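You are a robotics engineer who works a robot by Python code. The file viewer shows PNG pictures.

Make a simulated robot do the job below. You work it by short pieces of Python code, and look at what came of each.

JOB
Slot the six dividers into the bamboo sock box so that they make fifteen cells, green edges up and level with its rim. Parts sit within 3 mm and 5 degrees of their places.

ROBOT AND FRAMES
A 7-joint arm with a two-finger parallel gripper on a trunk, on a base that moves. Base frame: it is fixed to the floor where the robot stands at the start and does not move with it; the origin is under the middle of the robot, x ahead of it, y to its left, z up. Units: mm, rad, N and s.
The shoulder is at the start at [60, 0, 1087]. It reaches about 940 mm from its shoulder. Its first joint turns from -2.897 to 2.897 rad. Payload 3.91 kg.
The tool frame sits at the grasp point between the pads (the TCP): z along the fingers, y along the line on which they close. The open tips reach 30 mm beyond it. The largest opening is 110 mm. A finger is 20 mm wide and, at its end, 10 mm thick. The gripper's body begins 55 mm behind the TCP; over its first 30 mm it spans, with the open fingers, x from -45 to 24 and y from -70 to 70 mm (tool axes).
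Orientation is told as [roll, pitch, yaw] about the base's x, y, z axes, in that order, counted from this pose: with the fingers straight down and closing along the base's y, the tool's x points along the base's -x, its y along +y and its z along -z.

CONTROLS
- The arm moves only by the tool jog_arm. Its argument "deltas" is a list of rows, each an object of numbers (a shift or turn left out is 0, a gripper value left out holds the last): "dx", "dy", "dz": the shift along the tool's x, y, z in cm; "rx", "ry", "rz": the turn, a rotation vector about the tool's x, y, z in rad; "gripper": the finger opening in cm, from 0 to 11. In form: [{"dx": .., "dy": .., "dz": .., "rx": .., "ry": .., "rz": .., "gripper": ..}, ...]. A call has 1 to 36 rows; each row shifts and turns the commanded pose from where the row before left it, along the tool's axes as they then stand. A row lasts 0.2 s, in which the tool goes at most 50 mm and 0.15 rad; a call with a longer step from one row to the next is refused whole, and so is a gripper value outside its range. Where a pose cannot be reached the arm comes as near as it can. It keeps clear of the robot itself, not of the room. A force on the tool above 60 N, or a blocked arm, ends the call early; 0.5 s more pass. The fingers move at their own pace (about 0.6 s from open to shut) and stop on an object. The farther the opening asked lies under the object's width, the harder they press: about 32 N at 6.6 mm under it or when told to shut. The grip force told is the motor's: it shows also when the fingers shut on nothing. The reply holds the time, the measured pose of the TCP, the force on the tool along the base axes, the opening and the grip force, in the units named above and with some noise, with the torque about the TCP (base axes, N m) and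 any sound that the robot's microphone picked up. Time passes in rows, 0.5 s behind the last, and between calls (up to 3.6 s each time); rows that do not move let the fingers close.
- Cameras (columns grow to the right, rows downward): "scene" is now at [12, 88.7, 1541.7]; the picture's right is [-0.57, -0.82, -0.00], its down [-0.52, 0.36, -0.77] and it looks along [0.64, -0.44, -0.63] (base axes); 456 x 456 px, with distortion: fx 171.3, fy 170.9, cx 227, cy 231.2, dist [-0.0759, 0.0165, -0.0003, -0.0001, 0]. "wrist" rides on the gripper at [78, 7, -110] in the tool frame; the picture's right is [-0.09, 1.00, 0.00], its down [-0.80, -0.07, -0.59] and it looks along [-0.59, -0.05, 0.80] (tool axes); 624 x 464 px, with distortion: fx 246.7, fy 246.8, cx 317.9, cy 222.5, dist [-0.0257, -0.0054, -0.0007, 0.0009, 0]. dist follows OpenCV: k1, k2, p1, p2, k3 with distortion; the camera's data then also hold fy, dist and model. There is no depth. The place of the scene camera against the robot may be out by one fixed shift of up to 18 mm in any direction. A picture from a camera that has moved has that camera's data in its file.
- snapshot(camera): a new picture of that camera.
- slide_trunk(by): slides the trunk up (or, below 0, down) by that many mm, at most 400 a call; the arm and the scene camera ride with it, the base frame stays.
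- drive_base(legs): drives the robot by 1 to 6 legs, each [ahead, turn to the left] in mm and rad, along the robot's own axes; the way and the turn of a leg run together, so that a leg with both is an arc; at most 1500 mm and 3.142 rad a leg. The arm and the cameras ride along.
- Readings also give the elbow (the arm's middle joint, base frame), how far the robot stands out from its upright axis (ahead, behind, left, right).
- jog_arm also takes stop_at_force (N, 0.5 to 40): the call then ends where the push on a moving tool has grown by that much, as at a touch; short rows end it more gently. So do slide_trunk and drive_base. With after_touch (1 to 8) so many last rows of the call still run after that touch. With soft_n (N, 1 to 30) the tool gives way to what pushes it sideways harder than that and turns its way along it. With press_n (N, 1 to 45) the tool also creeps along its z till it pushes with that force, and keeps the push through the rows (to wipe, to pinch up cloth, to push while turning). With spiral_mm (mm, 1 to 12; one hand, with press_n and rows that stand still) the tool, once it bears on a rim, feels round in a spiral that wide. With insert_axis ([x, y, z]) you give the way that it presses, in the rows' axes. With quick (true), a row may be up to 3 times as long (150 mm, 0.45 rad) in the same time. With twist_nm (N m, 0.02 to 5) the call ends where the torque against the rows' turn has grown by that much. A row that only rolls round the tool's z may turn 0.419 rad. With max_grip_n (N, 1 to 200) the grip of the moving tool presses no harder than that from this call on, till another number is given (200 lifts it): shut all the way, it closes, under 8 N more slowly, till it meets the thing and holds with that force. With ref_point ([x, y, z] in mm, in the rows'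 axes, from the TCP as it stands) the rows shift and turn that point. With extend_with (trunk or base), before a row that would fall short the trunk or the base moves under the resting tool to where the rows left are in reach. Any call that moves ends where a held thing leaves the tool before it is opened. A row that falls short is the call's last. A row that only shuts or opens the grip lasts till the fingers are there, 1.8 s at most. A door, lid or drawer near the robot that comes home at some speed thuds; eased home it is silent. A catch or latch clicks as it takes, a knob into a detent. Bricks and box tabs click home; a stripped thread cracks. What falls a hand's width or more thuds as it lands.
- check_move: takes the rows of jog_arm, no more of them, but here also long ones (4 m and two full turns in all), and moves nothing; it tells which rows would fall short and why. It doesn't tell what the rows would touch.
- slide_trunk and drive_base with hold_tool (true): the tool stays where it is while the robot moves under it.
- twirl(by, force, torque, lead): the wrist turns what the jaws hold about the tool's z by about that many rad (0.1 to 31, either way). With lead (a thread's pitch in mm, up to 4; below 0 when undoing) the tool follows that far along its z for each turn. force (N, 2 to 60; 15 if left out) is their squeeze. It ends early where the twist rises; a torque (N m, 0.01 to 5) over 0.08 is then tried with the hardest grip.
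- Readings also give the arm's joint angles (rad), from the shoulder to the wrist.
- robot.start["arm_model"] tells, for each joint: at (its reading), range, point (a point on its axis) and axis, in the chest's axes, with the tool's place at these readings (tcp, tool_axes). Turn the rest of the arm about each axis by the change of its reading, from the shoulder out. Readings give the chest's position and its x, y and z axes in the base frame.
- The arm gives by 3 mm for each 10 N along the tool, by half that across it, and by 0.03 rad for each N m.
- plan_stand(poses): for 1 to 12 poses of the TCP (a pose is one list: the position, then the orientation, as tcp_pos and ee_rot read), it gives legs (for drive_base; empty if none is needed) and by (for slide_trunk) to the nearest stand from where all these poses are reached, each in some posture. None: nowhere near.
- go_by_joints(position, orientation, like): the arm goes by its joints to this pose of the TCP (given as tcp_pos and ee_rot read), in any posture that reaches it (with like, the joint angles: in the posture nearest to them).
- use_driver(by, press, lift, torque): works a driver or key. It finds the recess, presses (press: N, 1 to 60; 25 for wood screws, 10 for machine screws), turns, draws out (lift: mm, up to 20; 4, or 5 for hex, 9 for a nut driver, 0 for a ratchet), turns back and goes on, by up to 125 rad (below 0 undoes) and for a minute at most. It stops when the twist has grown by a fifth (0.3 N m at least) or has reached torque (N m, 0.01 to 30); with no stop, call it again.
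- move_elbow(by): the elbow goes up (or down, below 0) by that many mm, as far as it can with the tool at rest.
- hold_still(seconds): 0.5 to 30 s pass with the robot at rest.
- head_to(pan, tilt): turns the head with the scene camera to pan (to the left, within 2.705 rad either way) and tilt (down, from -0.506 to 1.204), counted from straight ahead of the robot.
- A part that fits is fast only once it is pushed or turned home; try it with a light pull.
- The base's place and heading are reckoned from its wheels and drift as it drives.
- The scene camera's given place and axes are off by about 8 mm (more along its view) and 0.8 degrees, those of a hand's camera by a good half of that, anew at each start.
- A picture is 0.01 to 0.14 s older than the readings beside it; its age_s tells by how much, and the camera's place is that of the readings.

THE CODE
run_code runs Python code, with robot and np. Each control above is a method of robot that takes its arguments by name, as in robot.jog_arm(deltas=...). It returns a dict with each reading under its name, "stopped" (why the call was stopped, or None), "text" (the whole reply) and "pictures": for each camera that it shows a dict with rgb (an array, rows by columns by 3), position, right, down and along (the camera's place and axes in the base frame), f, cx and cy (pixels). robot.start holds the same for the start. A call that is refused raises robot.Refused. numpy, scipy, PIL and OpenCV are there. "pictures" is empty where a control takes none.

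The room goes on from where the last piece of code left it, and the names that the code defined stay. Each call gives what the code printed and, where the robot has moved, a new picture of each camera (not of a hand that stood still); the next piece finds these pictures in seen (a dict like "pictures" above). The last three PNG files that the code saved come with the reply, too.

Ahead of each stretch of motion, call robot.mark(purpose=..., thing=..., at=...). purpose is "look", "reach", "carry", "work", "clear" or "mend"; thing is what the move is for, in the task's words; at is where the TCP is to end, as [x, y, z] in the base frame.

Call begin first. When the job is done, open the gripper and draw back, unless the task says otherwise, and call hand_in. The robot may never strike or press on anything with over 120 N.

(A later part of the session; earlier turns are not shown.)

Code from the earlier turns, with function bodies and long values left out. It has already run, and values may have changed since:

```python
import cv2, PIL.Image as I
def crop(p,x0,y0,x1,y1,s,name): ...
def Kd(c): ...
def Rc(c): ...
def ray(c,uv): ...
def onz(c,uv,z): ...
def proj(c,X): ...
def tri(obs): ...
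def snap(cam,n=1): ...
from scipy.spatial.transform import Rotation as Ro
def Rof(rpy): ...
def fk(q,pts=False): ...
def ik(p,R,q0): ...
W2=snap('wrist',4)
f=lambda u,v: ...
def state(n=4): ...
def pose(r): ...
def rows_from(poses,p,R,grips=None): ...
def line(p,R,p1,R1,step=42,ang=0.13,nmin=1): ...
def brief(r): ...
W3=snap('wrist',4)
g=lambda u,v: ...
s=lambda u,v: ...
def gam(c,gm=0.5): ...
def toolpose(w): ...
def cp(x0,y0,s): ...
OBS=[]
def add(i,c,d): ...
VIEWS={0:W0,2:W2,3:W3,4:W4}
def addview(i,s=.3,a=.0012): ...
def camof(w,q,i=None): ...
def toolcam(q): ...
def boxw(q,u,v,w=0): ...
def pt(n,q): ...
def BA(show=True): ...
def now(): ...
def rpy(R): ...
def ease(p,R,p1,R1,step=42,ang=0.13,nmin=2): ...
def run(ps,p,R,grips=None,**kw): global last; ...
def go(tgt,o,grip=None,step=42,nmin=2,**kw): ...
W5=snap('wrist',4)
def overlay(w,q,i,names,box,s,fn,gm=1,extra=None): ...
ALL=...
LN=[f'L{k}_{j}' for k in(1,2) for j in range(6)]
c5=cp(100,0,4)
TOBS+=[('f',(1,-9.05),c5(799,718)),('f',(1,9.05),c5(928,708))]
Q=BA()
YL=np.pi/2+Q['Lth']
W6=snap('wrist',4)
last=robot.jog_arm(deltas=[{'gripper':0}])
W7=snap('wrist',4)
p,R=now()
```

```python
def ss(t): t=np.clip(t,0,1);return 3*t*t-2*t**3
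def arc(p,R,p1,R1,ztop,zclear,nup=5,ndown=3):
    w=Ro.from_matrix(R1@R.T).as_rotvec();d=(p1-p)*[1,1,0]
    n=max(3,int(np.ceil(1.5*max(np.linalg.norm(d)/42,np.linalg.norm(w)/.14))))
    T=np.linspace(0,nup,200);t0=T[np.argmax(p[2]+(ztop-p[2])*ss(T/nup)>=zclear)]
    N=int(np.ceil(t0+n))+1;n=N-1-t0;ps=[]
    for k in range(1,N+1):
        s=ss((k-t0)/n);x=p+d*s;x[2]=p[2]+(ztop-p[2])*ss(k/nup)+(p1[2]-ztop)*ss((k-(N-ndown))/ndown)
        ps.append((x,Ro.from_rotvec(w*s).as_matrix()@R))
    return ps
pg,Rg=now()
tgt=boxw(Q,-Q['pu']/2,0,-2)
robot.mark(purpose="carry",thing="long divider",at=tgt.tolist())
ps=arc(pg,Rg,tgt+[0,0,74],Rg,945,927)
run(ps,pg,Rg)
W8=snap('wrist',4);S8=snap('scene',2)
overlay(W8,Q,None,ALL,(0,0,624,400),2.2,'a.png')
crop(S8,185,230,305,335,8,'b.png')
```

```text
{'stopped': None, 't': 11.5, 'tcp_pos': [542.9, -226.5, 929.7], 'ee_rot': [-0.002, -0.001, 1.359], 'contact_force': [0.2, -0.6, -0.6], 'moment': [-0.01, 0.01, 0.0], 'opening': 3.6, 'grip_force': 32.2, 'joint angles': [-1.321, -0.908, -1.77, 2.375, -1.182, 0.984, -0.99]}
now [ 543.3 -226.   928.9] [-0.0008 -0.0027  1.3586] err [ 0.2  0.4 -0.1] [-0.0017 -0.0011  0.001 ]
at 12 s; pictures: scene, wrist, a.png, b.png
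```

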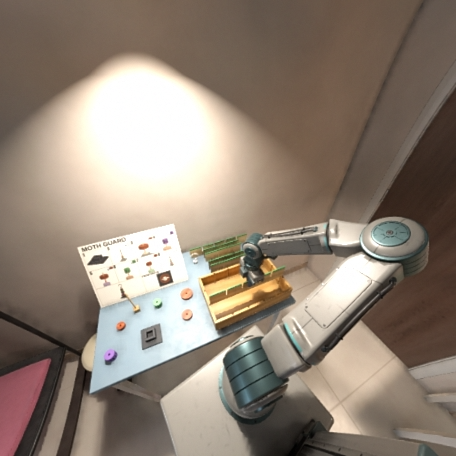

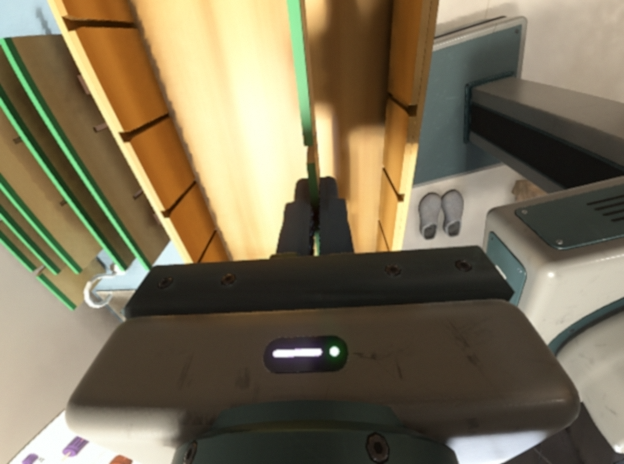

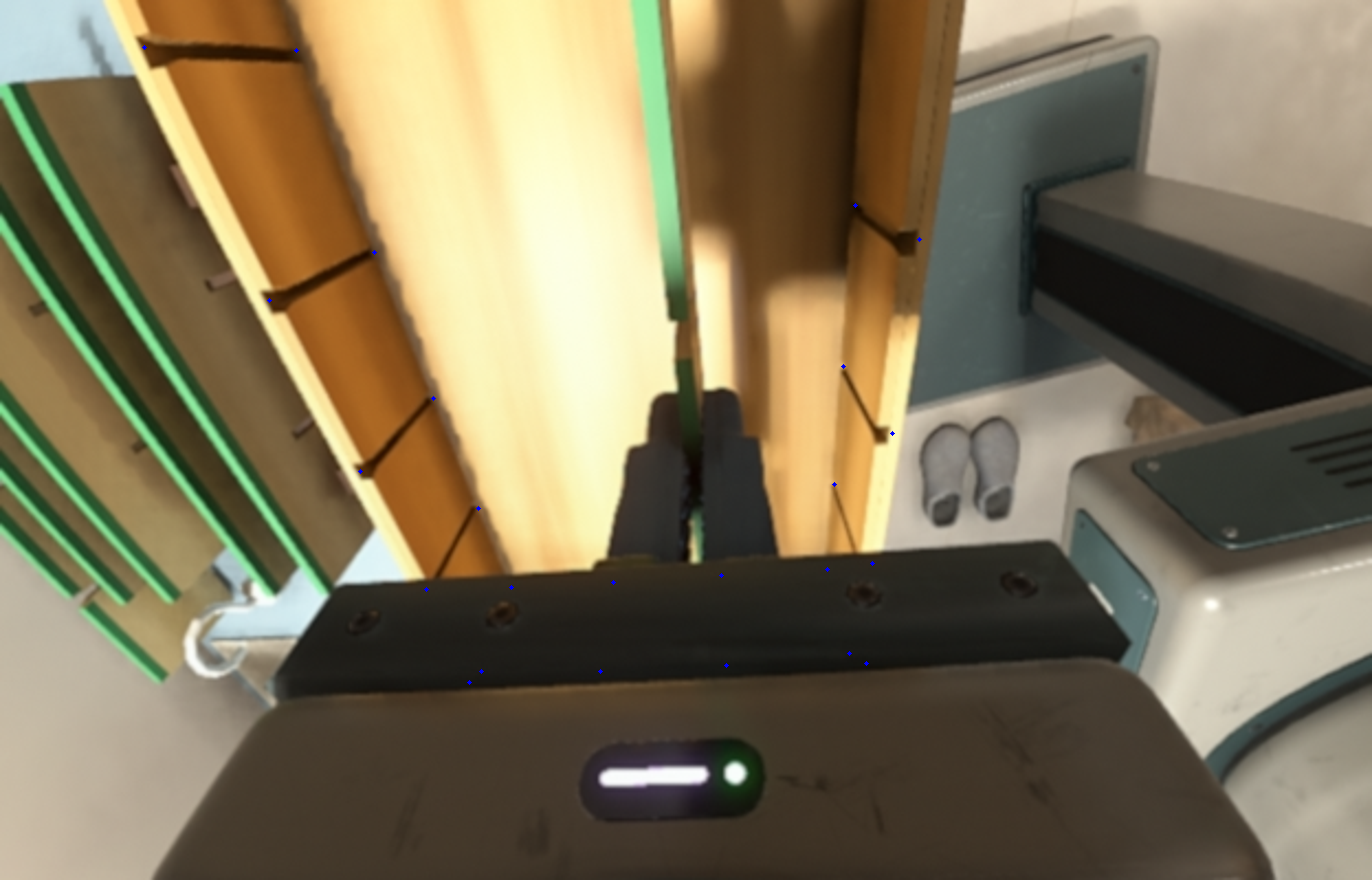

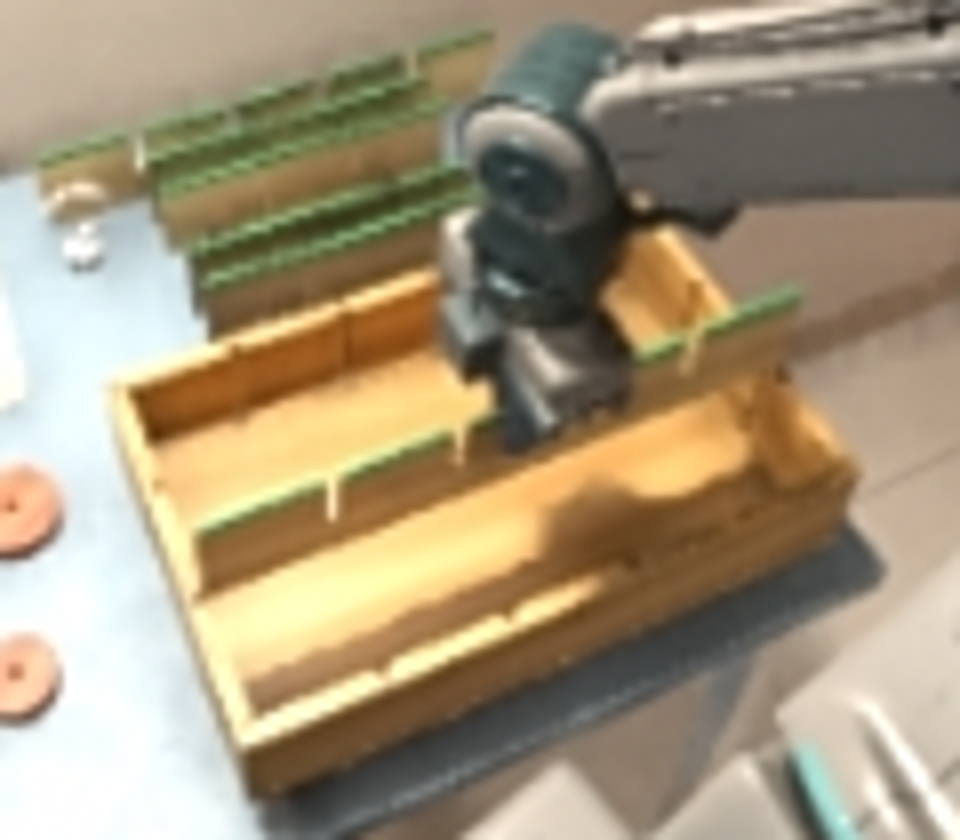

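```python
overlay(W8,Q,None,ALL,(40,0,240,270),5,'a.png')
overlay(W8,Q,None,ALL,(270,0,450,270),5,'b.png')
```

```text
at 12 s; pictures: a.png, b.png
```

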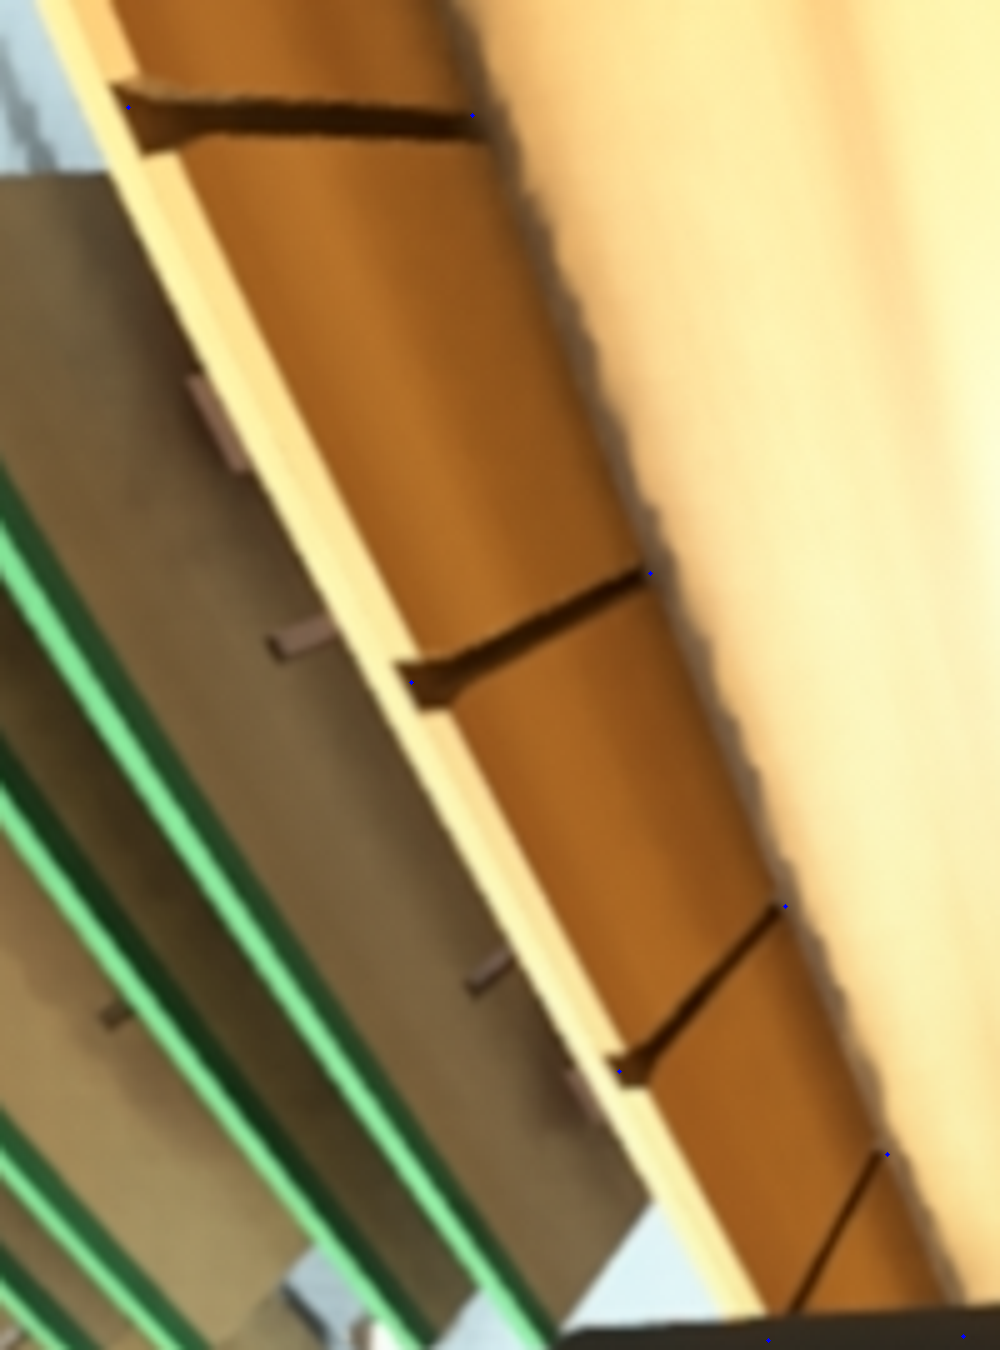

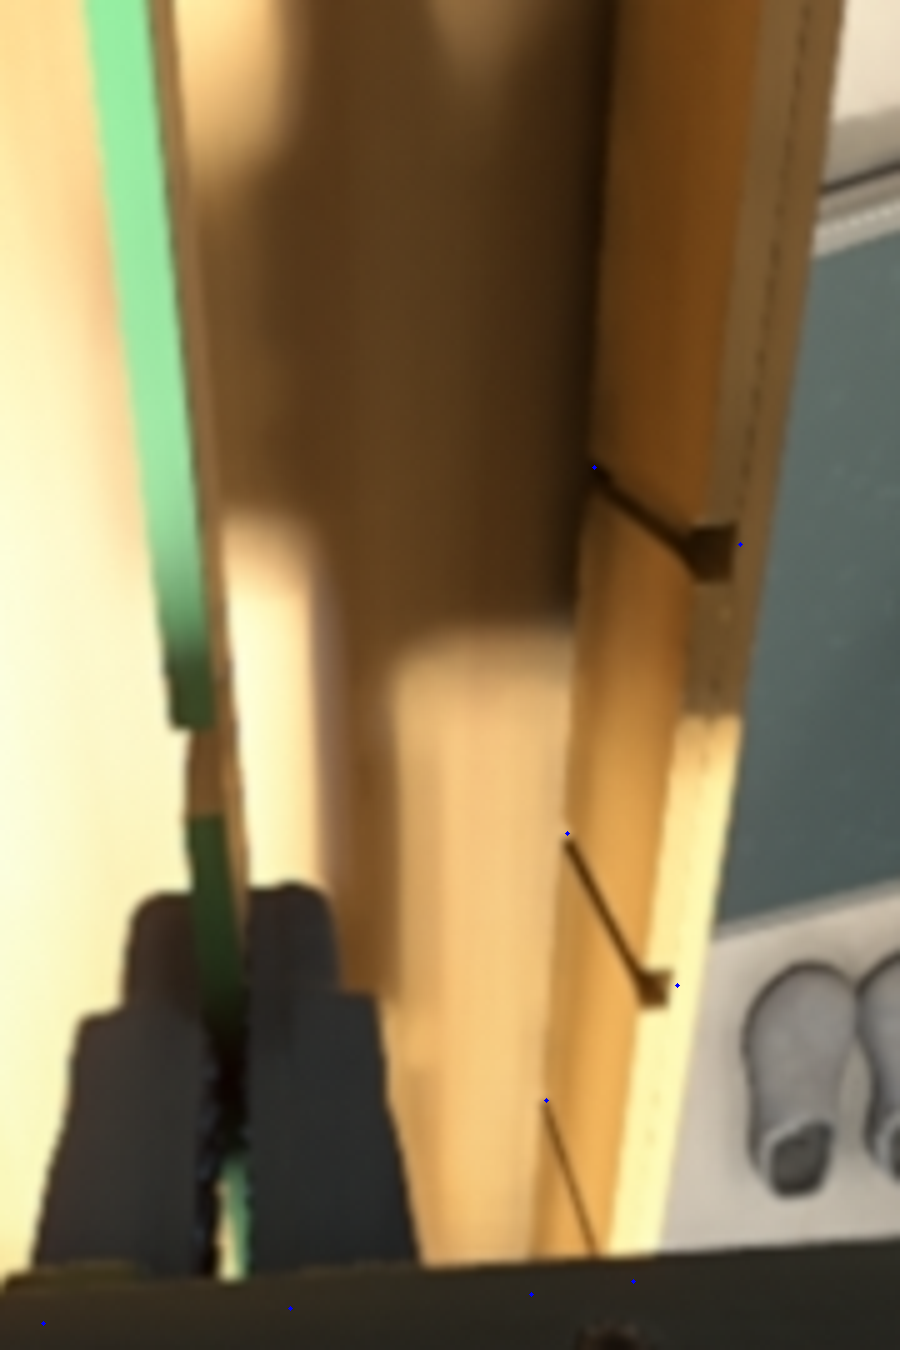

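```python
VIEWS[8]=W8;addview(8,.5)
add(8,cp(40,0,5),dict(b_f1=(126,119),b_f2=(407,686),b_f3=(614,1072),g_f1=(478,126),g_f2=(645,577),g_f3=(780,907),g_f4=(880,1153)))
add(8,cp(270,0,5),dict(b_n2=(734,551),b_n3=(670,988),g_n2=(592,474),g_n3=(566,839),g_n4=(546,1104)))
VIEWS[6]=W6;addview(6);add(6,cp(200,0,4),dict(L1_2=(444,623)))
Q=BA()
def tobox(X,q=None):
    q=q or Q;return Ro.from_euler('z',-q['th']).apply(np.array(X)-[q['bx'],q['by'],q['bz']])
def vtool(i,q):
    p,R=toolpose(VIEWS[i]);return p+np.array([q[f'v{i}{k}'] for k in'xyz']),Ro.from_rotvec([q[f'v{i}{k}'] for k in'abc']).as_matrix()@R
tc=toolcam(Q);zt=pg[2]-Q['Lz'];c=cp(270,0,5)
for uv in[(114,0),(157,400),(193,728),(206,816),(218,950)]: print(onz(tc,c(*uv),zt))
p,R=vtool(8,Q)
for X in([180,0,63],[0,0,63],[-180,0,63],[0,0,0]): print(tobox(p+R@np.array(X)))
```

```text
hx=1.78±0.52, hy=0.35±0.31, hz=-4.06±1.12, ha=-0.0014±0.0010, hb=-0.0010±0.0012, hc=-0.0033±0.0015, bx=578.53±0.37, by=-234.02±0.36, bz=856.84±1.13, th=-0.2143±0.0016, A=115.20±0.25, B=186.94±0.33, t=10.43±0.22, gd=5.30±0.20, pu=72.11±0.38, pv=71.88±0.14, H=65.21±0.37, L1x=799.20±0.31, L1y=-281.61±0.47, L2x=886.89±0.43, L2y=-301.13±0.55, Lz=853.92±1.16, Lth=-0.2136±0.0022, LL=180.22±0.49, sx=23.72±1.55, sz=-63.71±1.62, sy1=25.11±0.72, sy2=45.63±1.30, xt=9.44±0.34, zt=30.11±0.70, yo=1.21±0.27, v0x=0.13±2.00, v0y=0.90±1.45, v0z=-0.19±2.47, v0a=0.0004±0.0039, v0b=0.0000±0.0038, v0c=0.0003±0.0039, v2x=0.06±0.27, v2y=0.47±0.36, v2z=0.18±0.26, v2a=0.0010±0.0011, v2b=-0.0002±0.0010, v2c=0.0012±0.0009, v3x=0.34±0.28, v3y=-0.19±0.24, v3z=-0.03±0.22, v3a=0.0001±0.0009, v3b=-0.0011±0.0011, v3c=0.0001±0.0008, v4x=-0.22±0.24, v4y=0.06±0.23, v4z=-0.27±0.25, v4a=-0.0004±0.0010, v4b=-0.0003±0.0010, v4c=-0.0002±0.0008, v5x=0.04±0.21, v5y=-0.50±0.23, v5z=0.04±0.23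, v5a=-0.0002±0.0011, v5b=0.0002±0.0010, v5c=-0.0008±0.0009, v8x=-0.86±0.37, v8y=-0.32±0.37, v8z=-0.08±0.35, v8a=-0.0005±0.0011, v8b=-0.0001±0.0011, v8c=0.0005±0.0009, v6x=0.05±0.22, v6y=0.25±0.25, v6z=0.09±0.30, v6a=-0.0001±0.0012, v6b=0.0000±0.0012, v6c=-0.0000±0.0012
rms 0.9054578095418131 [((2, 'i_fr'), array([1.8, 2.6])), ((2, 'i_nl'), array([ 0.5, -2.4])), ((3, 'b_f3'), array([-2.1, -0.1])), ((3, 'g_f2'), array([ 0.3, -2.5])), ((3, 'i_nl'), array([ 2.3, -0.8])), ((4, 'b_n4'), array([ 2.4, -0.8])), ((8, 'g_f1'), array([-2. , -0.9])), (('f', (-1, -55.1)), array([ 0.4, -2.5])), (('f', (-1, 55.1)), array([-0.6,  2.2]))]
[93.1211 -0.122  -2.3995]
[68.5279 -0.1393 -2.3995]
[41.9771 -0.1153 -2.3995]
[33.3937  0.2076 -2.3995]
[18.85   -0.0415 -2.3995]
[ -36.4064 -180.0382    8.5915]
[-36.8699  -0.0393   8.9948]
[-37.3334 179.9597   9.3981]
[-36.9373  -0.1806  71.9946]
at 12 s; pictures: none, as the robot has not moved
```

```python
def insert(dbox,dyaw,depth,force=8,drot=(0,0,0),first=5):
    p,R=now();d=Ro.from_euler('z',Q['th']).apply([dbox[0],dbox[1],0]);R1=Ro.from_rotvec(np.array([0,0,dyaw])+drot).as_matrix()@R
    n=int(np.ceil((depth-first)/5))
    ps=[(p+d-[0,0,z],R1) for z in np.linspace(first,depth,n+1)]
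    r=run(ps,p,R,stop_at_force=force);print('box',tobox(now()[0]));return r
r=insert((.8,.8),-.0024,76.5)
W9=snap('wrist',4);S9=snap('scene',2)
overlay(W9,Q,None,ALL,(0,0,624,400),2.2,'a.png')
crop(S9,185,230,305,335,8,'b.png')
```

```text
{'stopped': "stopped in row 16: the force on the tool changed by as much as was asked; the commanded pose now lies on the row's line, as far along as the tool got", 't': 15.5, 'tcp_pos': [544.4, -224.9, 854.8], 'ee_rot': [-0.003, -0.002, 1.355], 'contact_force': [0.0, 2.8, 0.8], 'moment': [0.05, -0.03, 0.09], 'opening': 3.6, 'grip_force': 31.8, 'joint angles': [-1.456, -1.018, -1.997, 2.381, -1.435, 0.894, -0.829]}
now [ 544.4 -225.4  854. ] [-0.0012 -0.0017  1.3534] err [0.2 0.  1.6] [-0.0011 -0.0002 -0.0028]
box [-35.2261   1.1981  -2.7967]
at 16 s; pictures: scene, wrist, a.png, b.png
```

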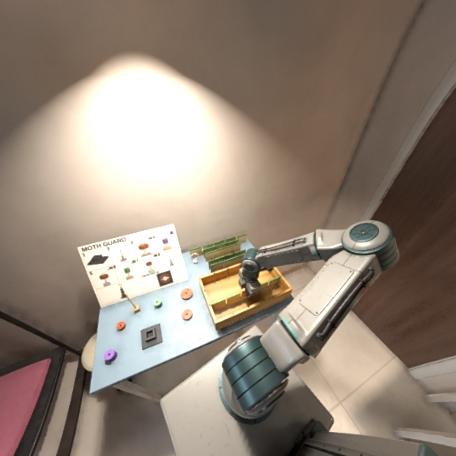

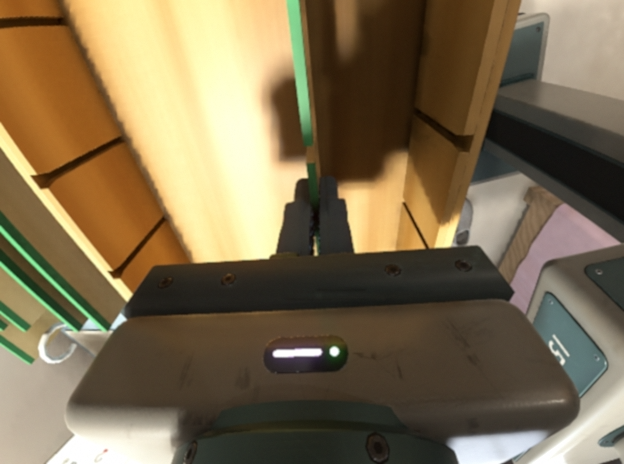

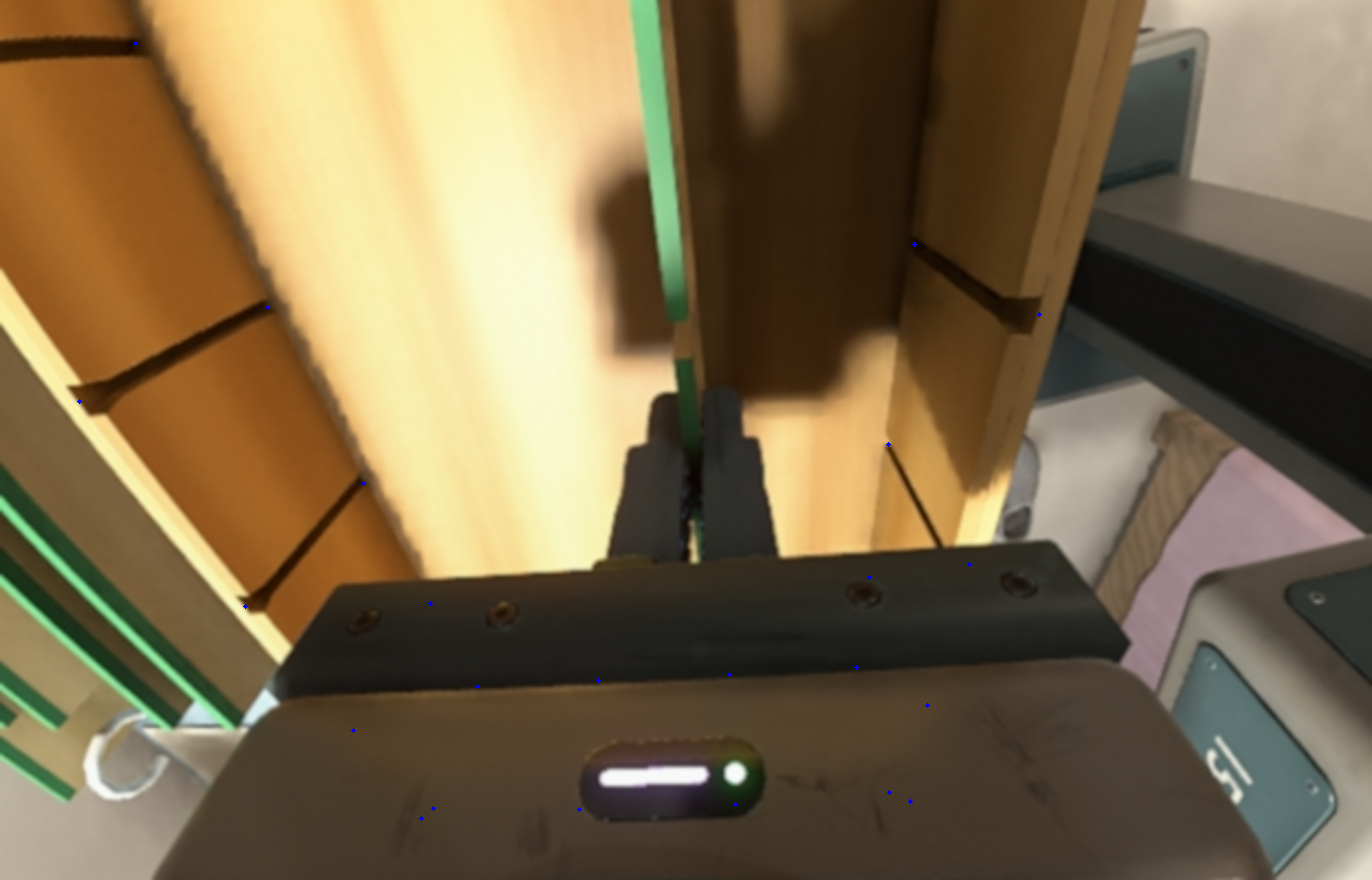

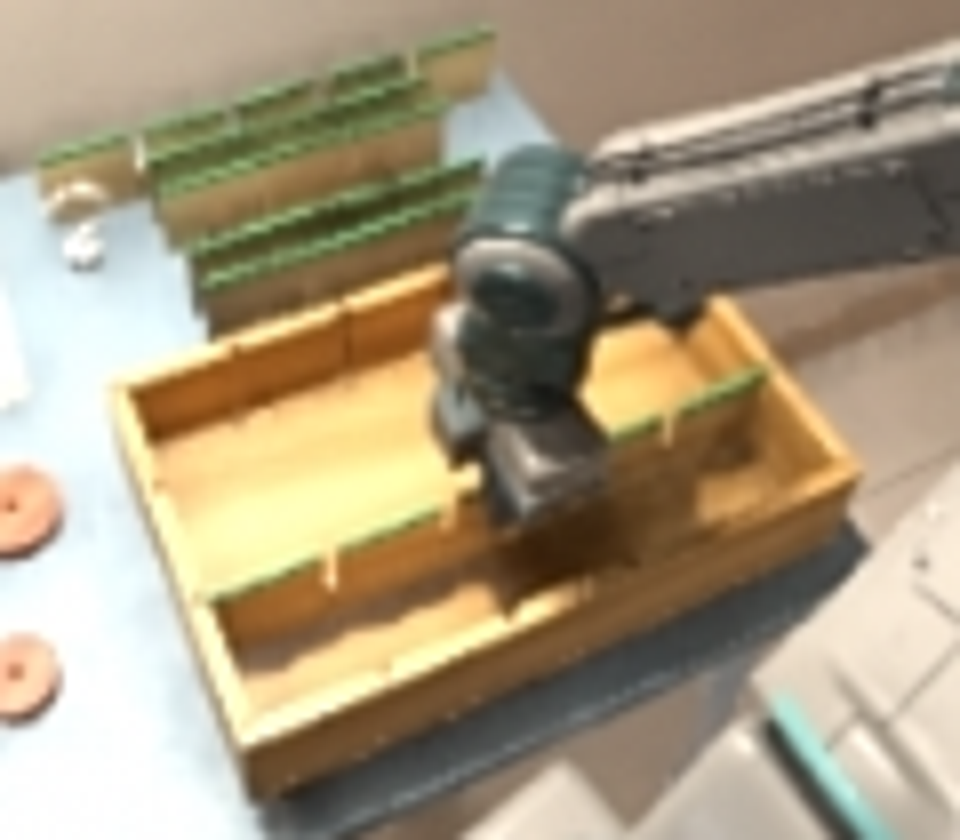

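```python
wall=[tobox(onz(W2,uv,0))[0] for uv in[(110,153),(225,166)]];print(wall,tobox([Q['L2x'],Q['L2y'],850]))
assert min(wall)>316+110
def release(at,thing):
    robot.mark(purpose="clear",thing=thing,at=(now()[0]+[0,0,50]).tolist())
    r=robot.jog_arm(deltas=[{'gripper':1.8}]);brief(r)
release(None,"long divider")
p,R=now();YL=np.pi/2+Q['Lth']
robot.mark(purpose="reach",thing="second long divider",at=[Q['L2x'],Q['L2y'],851.5])
run(arc(p,R,np.array([Q['L2x'],Q['L2y'],894]),Rof([0,0,YL]),918,897,nup=4),p,R)
W10=snap('wrist',4)
overlay(W10,Q,None,LN+ALL,(200,0,624,270),3,'b.png',.7)
```

```text
[np.float64(418.46013471104095), np.float64(421.5757996862857)] [315.5738   0.0096  -6.8386]
Traceback (most recent call last):
  File "code21", line 3, in <module>
    assert min(wall)>316+110
           ^^^^^^^^^^^^^^^^^
AssertionError
at 16 s; pictures: none, as the robot has not moved
```

```python
crop(W2,60,110,260,200,5,'a.png');crop(W3,80,0,230,110,6,'b.png')
print('table corner',tobox(onz(W3,g(80,470),785)))
for uv in[(130,12),(190,64)]:print(tobox(onz(W3,uv,0)))
tc=toolcam(Q)
for uv in[(65,410),(580,400),(122,313),(514,292)]:
    o,v=ray(tc,uv);print([ (o+v*(x-o[0])/v[0]).round() for x in(24,10,0)])
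p,R=now()
im=np.array(I.fromarray(S9['rgb']).crop((220,220,290,300)).resize((840,960),I.BICUBIC))
for z in(-70,-130,-205):
  for a in np.linspace(0,6.28,40):
    u=(proj(S9,p+R@[70*np.cos(a),70*np.sin(a),z])[0]+.5-[220,220])*12;cv2.circle(im,(int(u[0]),int(u[1])),2,(255,0,0),-1)
I.fromarray(im).save('c.png')
```

```text
table corner [ 373.5454 -204.2222  -71.8386]
[ 415.0947 -682.7819 -856.8386]
[ 412.6756 -433.6471 -856.8386]
[array([ 24., -51., -99.]), array([ 10., -66., -95.]), array([  0., -76., -92.])]
[array([ 24.,  52., -99.]), array([ 10.,  63., -96.]), array([  0.,  71., -93.])]
[array([ 24., -53., -75.]), array([ 10., -68., -65.]), array([  0., -79., -58.])]
[array([ 24.,  54., -74.]), array([ 10.,  66., -64.]), array([  0.,  74., -57.])]
at 16 s; pictures: a.png, b.png, c.png
```

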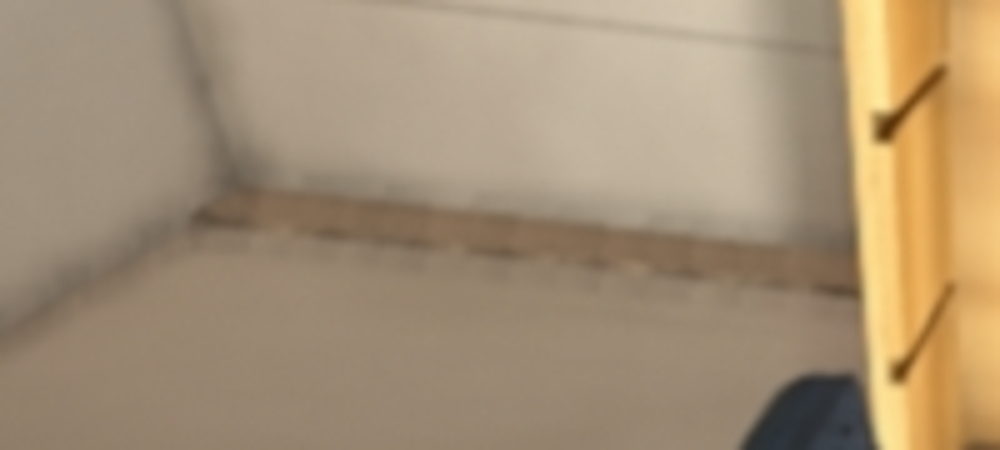

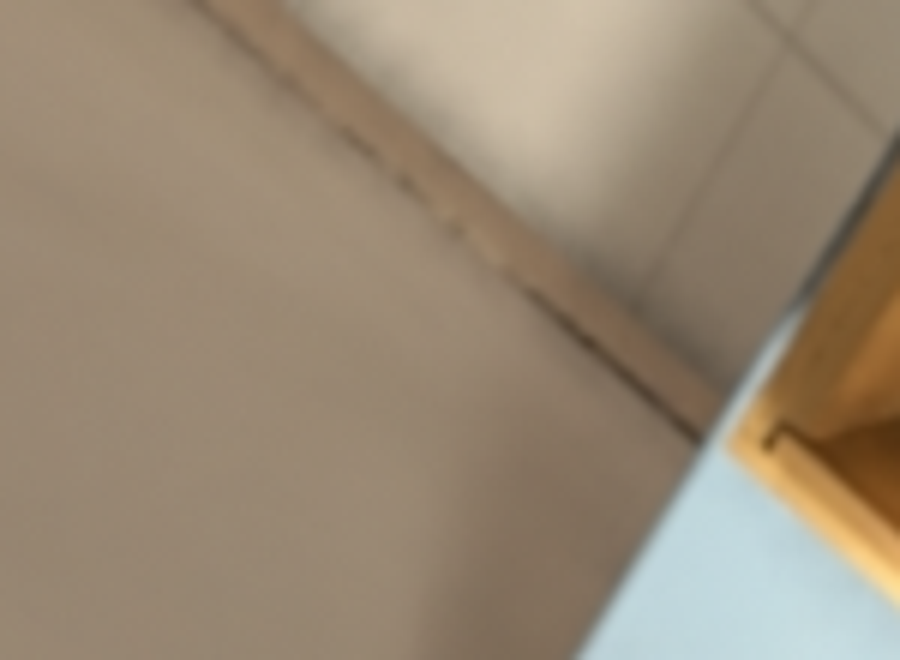

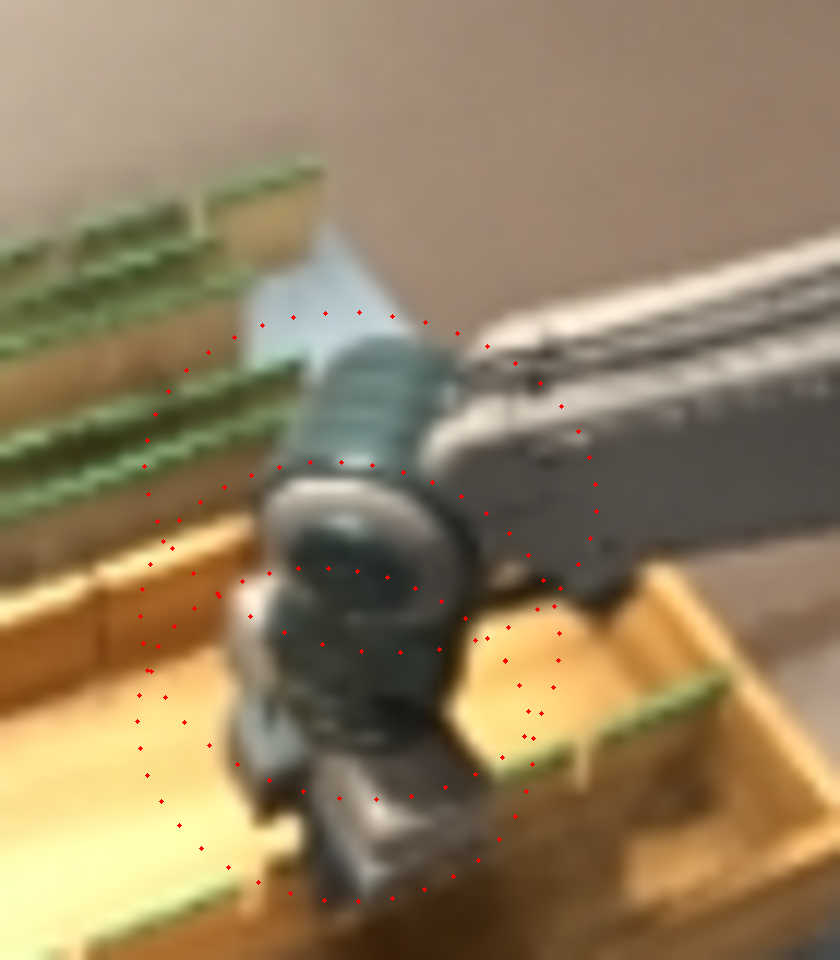

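```python
print([tobox(onz(W3,cp(80,0,6)(*uv),0)) for uv in[(300,20),(700,385)]])
def release(thing):
    robot.mark(purpose="clear",thing=thing,at=(now()[0]+[0,0,50]).tolist())
    r=robot.jog_arm(deltas=[{'gripper':1.8}]);brief(r)
release("long divider")
p,R=now();YL=np.pi/2+Q['Lth']
robot.mark(purpose="reach",thing="second long divider",at=[Q['L2x'],Q['L2y'],851.5])
run(arc(p,R,np.array([Q['L2x'],Q['L2y'],894]),Rof([0,0,YL]),918,897,nup=4),p,R)
W10=snap('wrist',4)
overlay(W10,Q,None,LN+ALL,(200,0,624,270),3,'b.png',.7)
```

```text
[array([ 390.083 , -695.6816, -856.8386]), array([ 394.5047, -416.0981, -856.8386])]
{'stopped': None, 't': 16.1, 'tcp_pos': [542.8, -226.5, 853.1], 'ee_rot': [-0.003, -0.002, 1.355], 'contact_force': [0.6, 0.2, -0.5], 'moment': [-0.02, -0.02, -0.01], 'opening': 18.6, 'grip_force': 0.0, 'joint angles': [-1.452, -1.018, -1.998, 2.381, -1.435, 0.894, -0.833]}
{'stopped': None, 't': 20.1, 'tcp_pos': [886.9, -301.6, 895.6], 'ee_rot': [-0.003, -0.002, 1.355], 'contact_force': [-0.6, -0.5, -1.2], 'moment': [0.02, -0.02, -0.03], 'opening': 18.6, 'grip_force': 0.0, 'joint angles': [-2.222, -1.326, -1.995, 1.042, -1.136, 1.342, -1.333]}
now [ 887.7 -301.2  896.3] [-0.0022 -0.0034  1.3536] err [ 0.8 -0.1  2.3] [ 0.0029 -0.0029 -0.0035]
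at 20 s; pictures: scene, wrist, b.png
```

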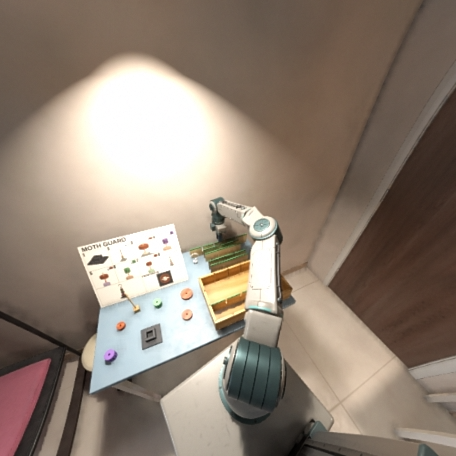

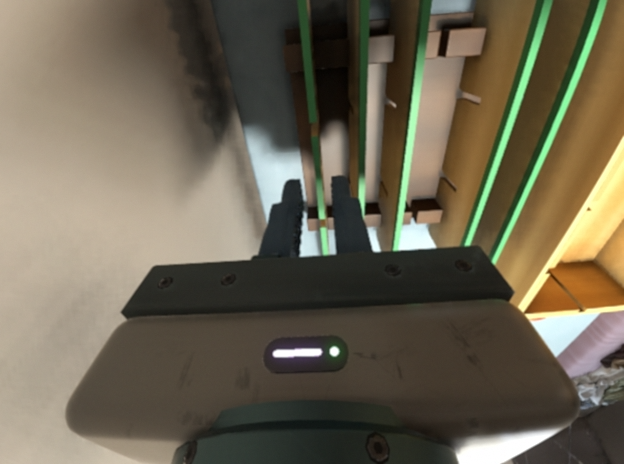

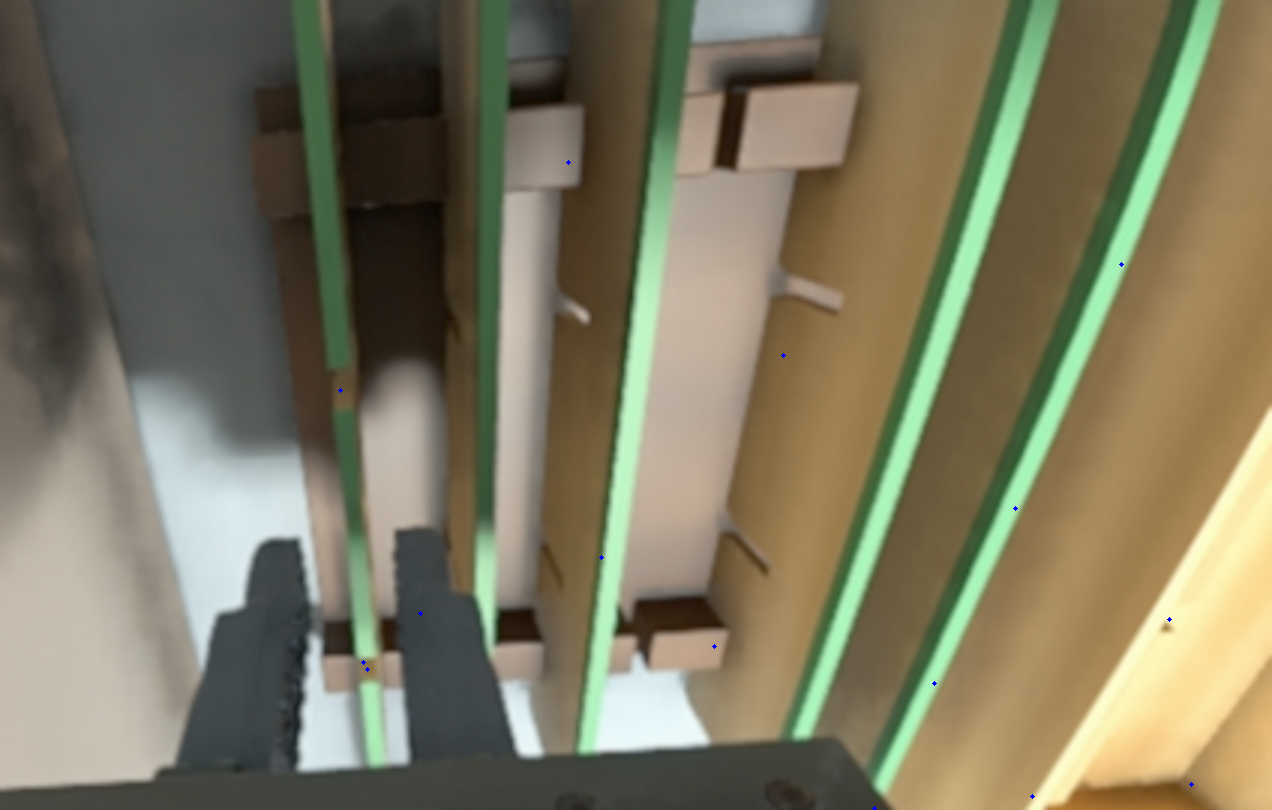

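```python
c=cp(200,0,3);C=camof(W10,Q)
a,b=onz(C,c(342,389),Q['Lz']),onz(C,c(368,670),Q['Lz']);print(a,b,(a+b)/2,np.linalg.norm(a-b))
m=(a+b)/2
go([m[0],m[1],851.5],[0,0,YL],step=20)
last=robot.jog_arm(deltas=[{'gripper':0}]);brief(last)
W11=snap('wrist',4);pg,Rg=now();print(pg,rpy(Rg))
overlay(W11,Q,None,LN,(200,0,440,270),4,'b.png',.7)
```

```text
[ 878.8131 -336.3965  853.9191] [ 894.4524 -265.6905  853.9191] [ 886.6327 -301.0435  853.9191] 72.41496052713467
{'stopped': None, 't': 21.3, 'tcp_pos': [883.8, -302.4, 849.6], 'ee_rot': [0.003, 0.006, 1.354], 'contact_force': [0.2, 1.0, 0.3], 'moment': [0.01, 0.02, 0.03], 'opening': 18.6, 'grip_force': 0.1, 'joint angles': [-2.231, -1.37, -2.061, 1.054, -1.141, 1.265, -1.328]}
now [ 885.  -302.4  849.4] [0.0033 0.0057 1.3572] err [-1.6 -1.3 -2.1] [-0.0049  0.0044 -0.    ]
{'stopped': None, 't': 22.1, 'tcp_pos': [884.7, -302.8, 851.1], 'ee_rot': [-0.004, 0.006, 1.353], 'contact_force': [2.3, -1.0, 0.9], 'moment': [-0.05, -0.13, 0.01], 'opening': 3.0, 'grip_force': 31.7, 'joint angles': [-2.231, -1.368, -2.059, 1.054, -1.141, 1.264, -1.328]}
[ 885.4718 -302.4664  850.7116] [-0.0021  0.0039  1.3541]
at 22 s; pictures: scene, wrist, b.png
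```

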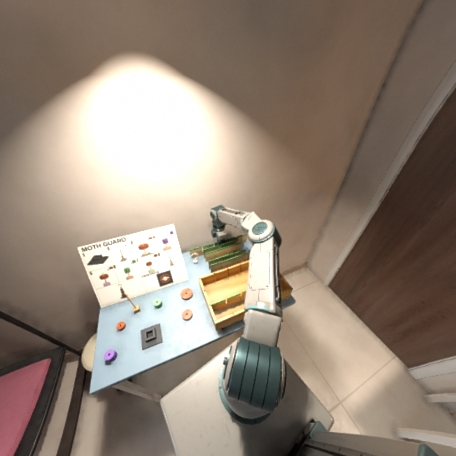

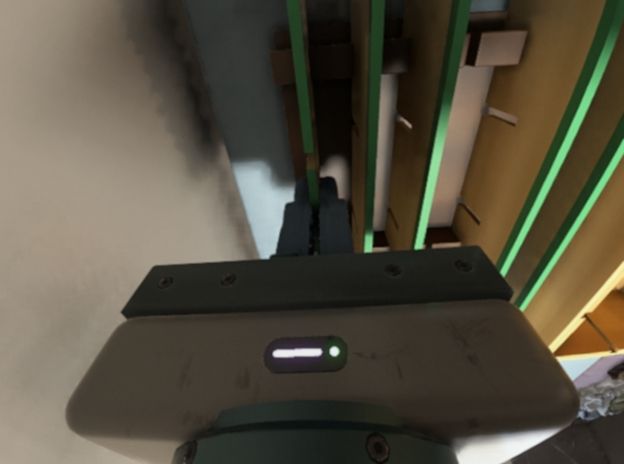

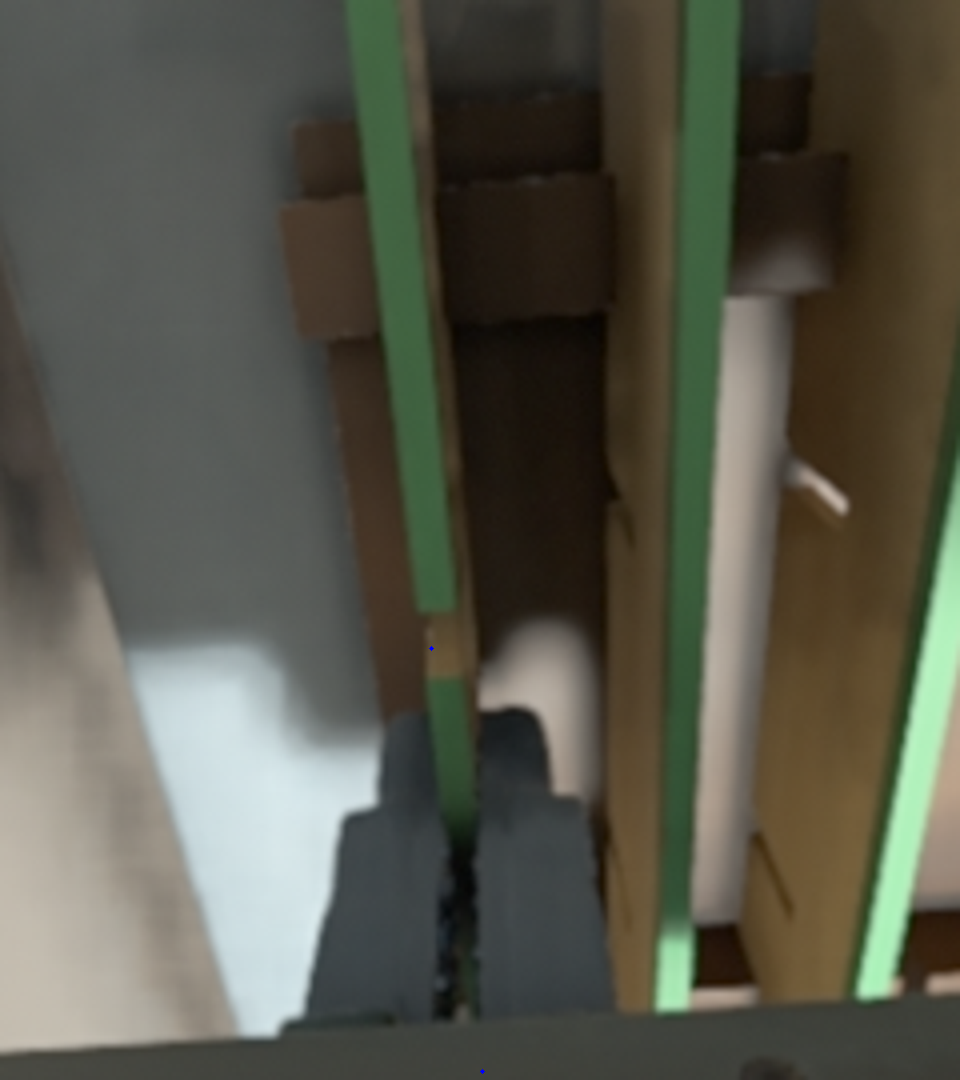

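```python
tgt=boxw(Q,Q['pu']/2+.4,-1.5,-3.2)
robot.mark(purpose="carry",thing="second long divider",at=tgt.tolist())
ps=arc(pg,Rg,tgt+[0,0,75],Rof([0,0.004,np.pi/2+Q['th']]),944,926)
run(ps,pg,Rg)
W12=snap('wrist',4);print(tobox(now()[0]))
overlay(W12,Q,None,ALL,(150,0,350,270),5,'a.png')
overlay(W12,Q,None,ALL,(350,0,550,270),5,'b.png')
```

```text
{'stopped': None, 't': 25.5, 'tcp_pos': [614.3, -245.7, 929.2], 'ee_rot': [0.003, 0.006, 1.365], 'contact_force': [0.1, -0.2, -0.9], 'moment': [0.0, 0.05, 0.0], 'opening': 3.0, 'grip_force': 31.9, 'joint angles': [-1.538, -0.929, -1.871, 2.162, -1.129, 1.018, -1.033]}
now [ 612.9 -244.5  928.6] [0.0059 0.004  1.3629] err [-1.  -1.2  0. ] [0.0012 0.0057 0.0064]
[35.77   -2.9233 71.8097]
at 26 s; pictures: scene, wrist, a.png, b.png
```

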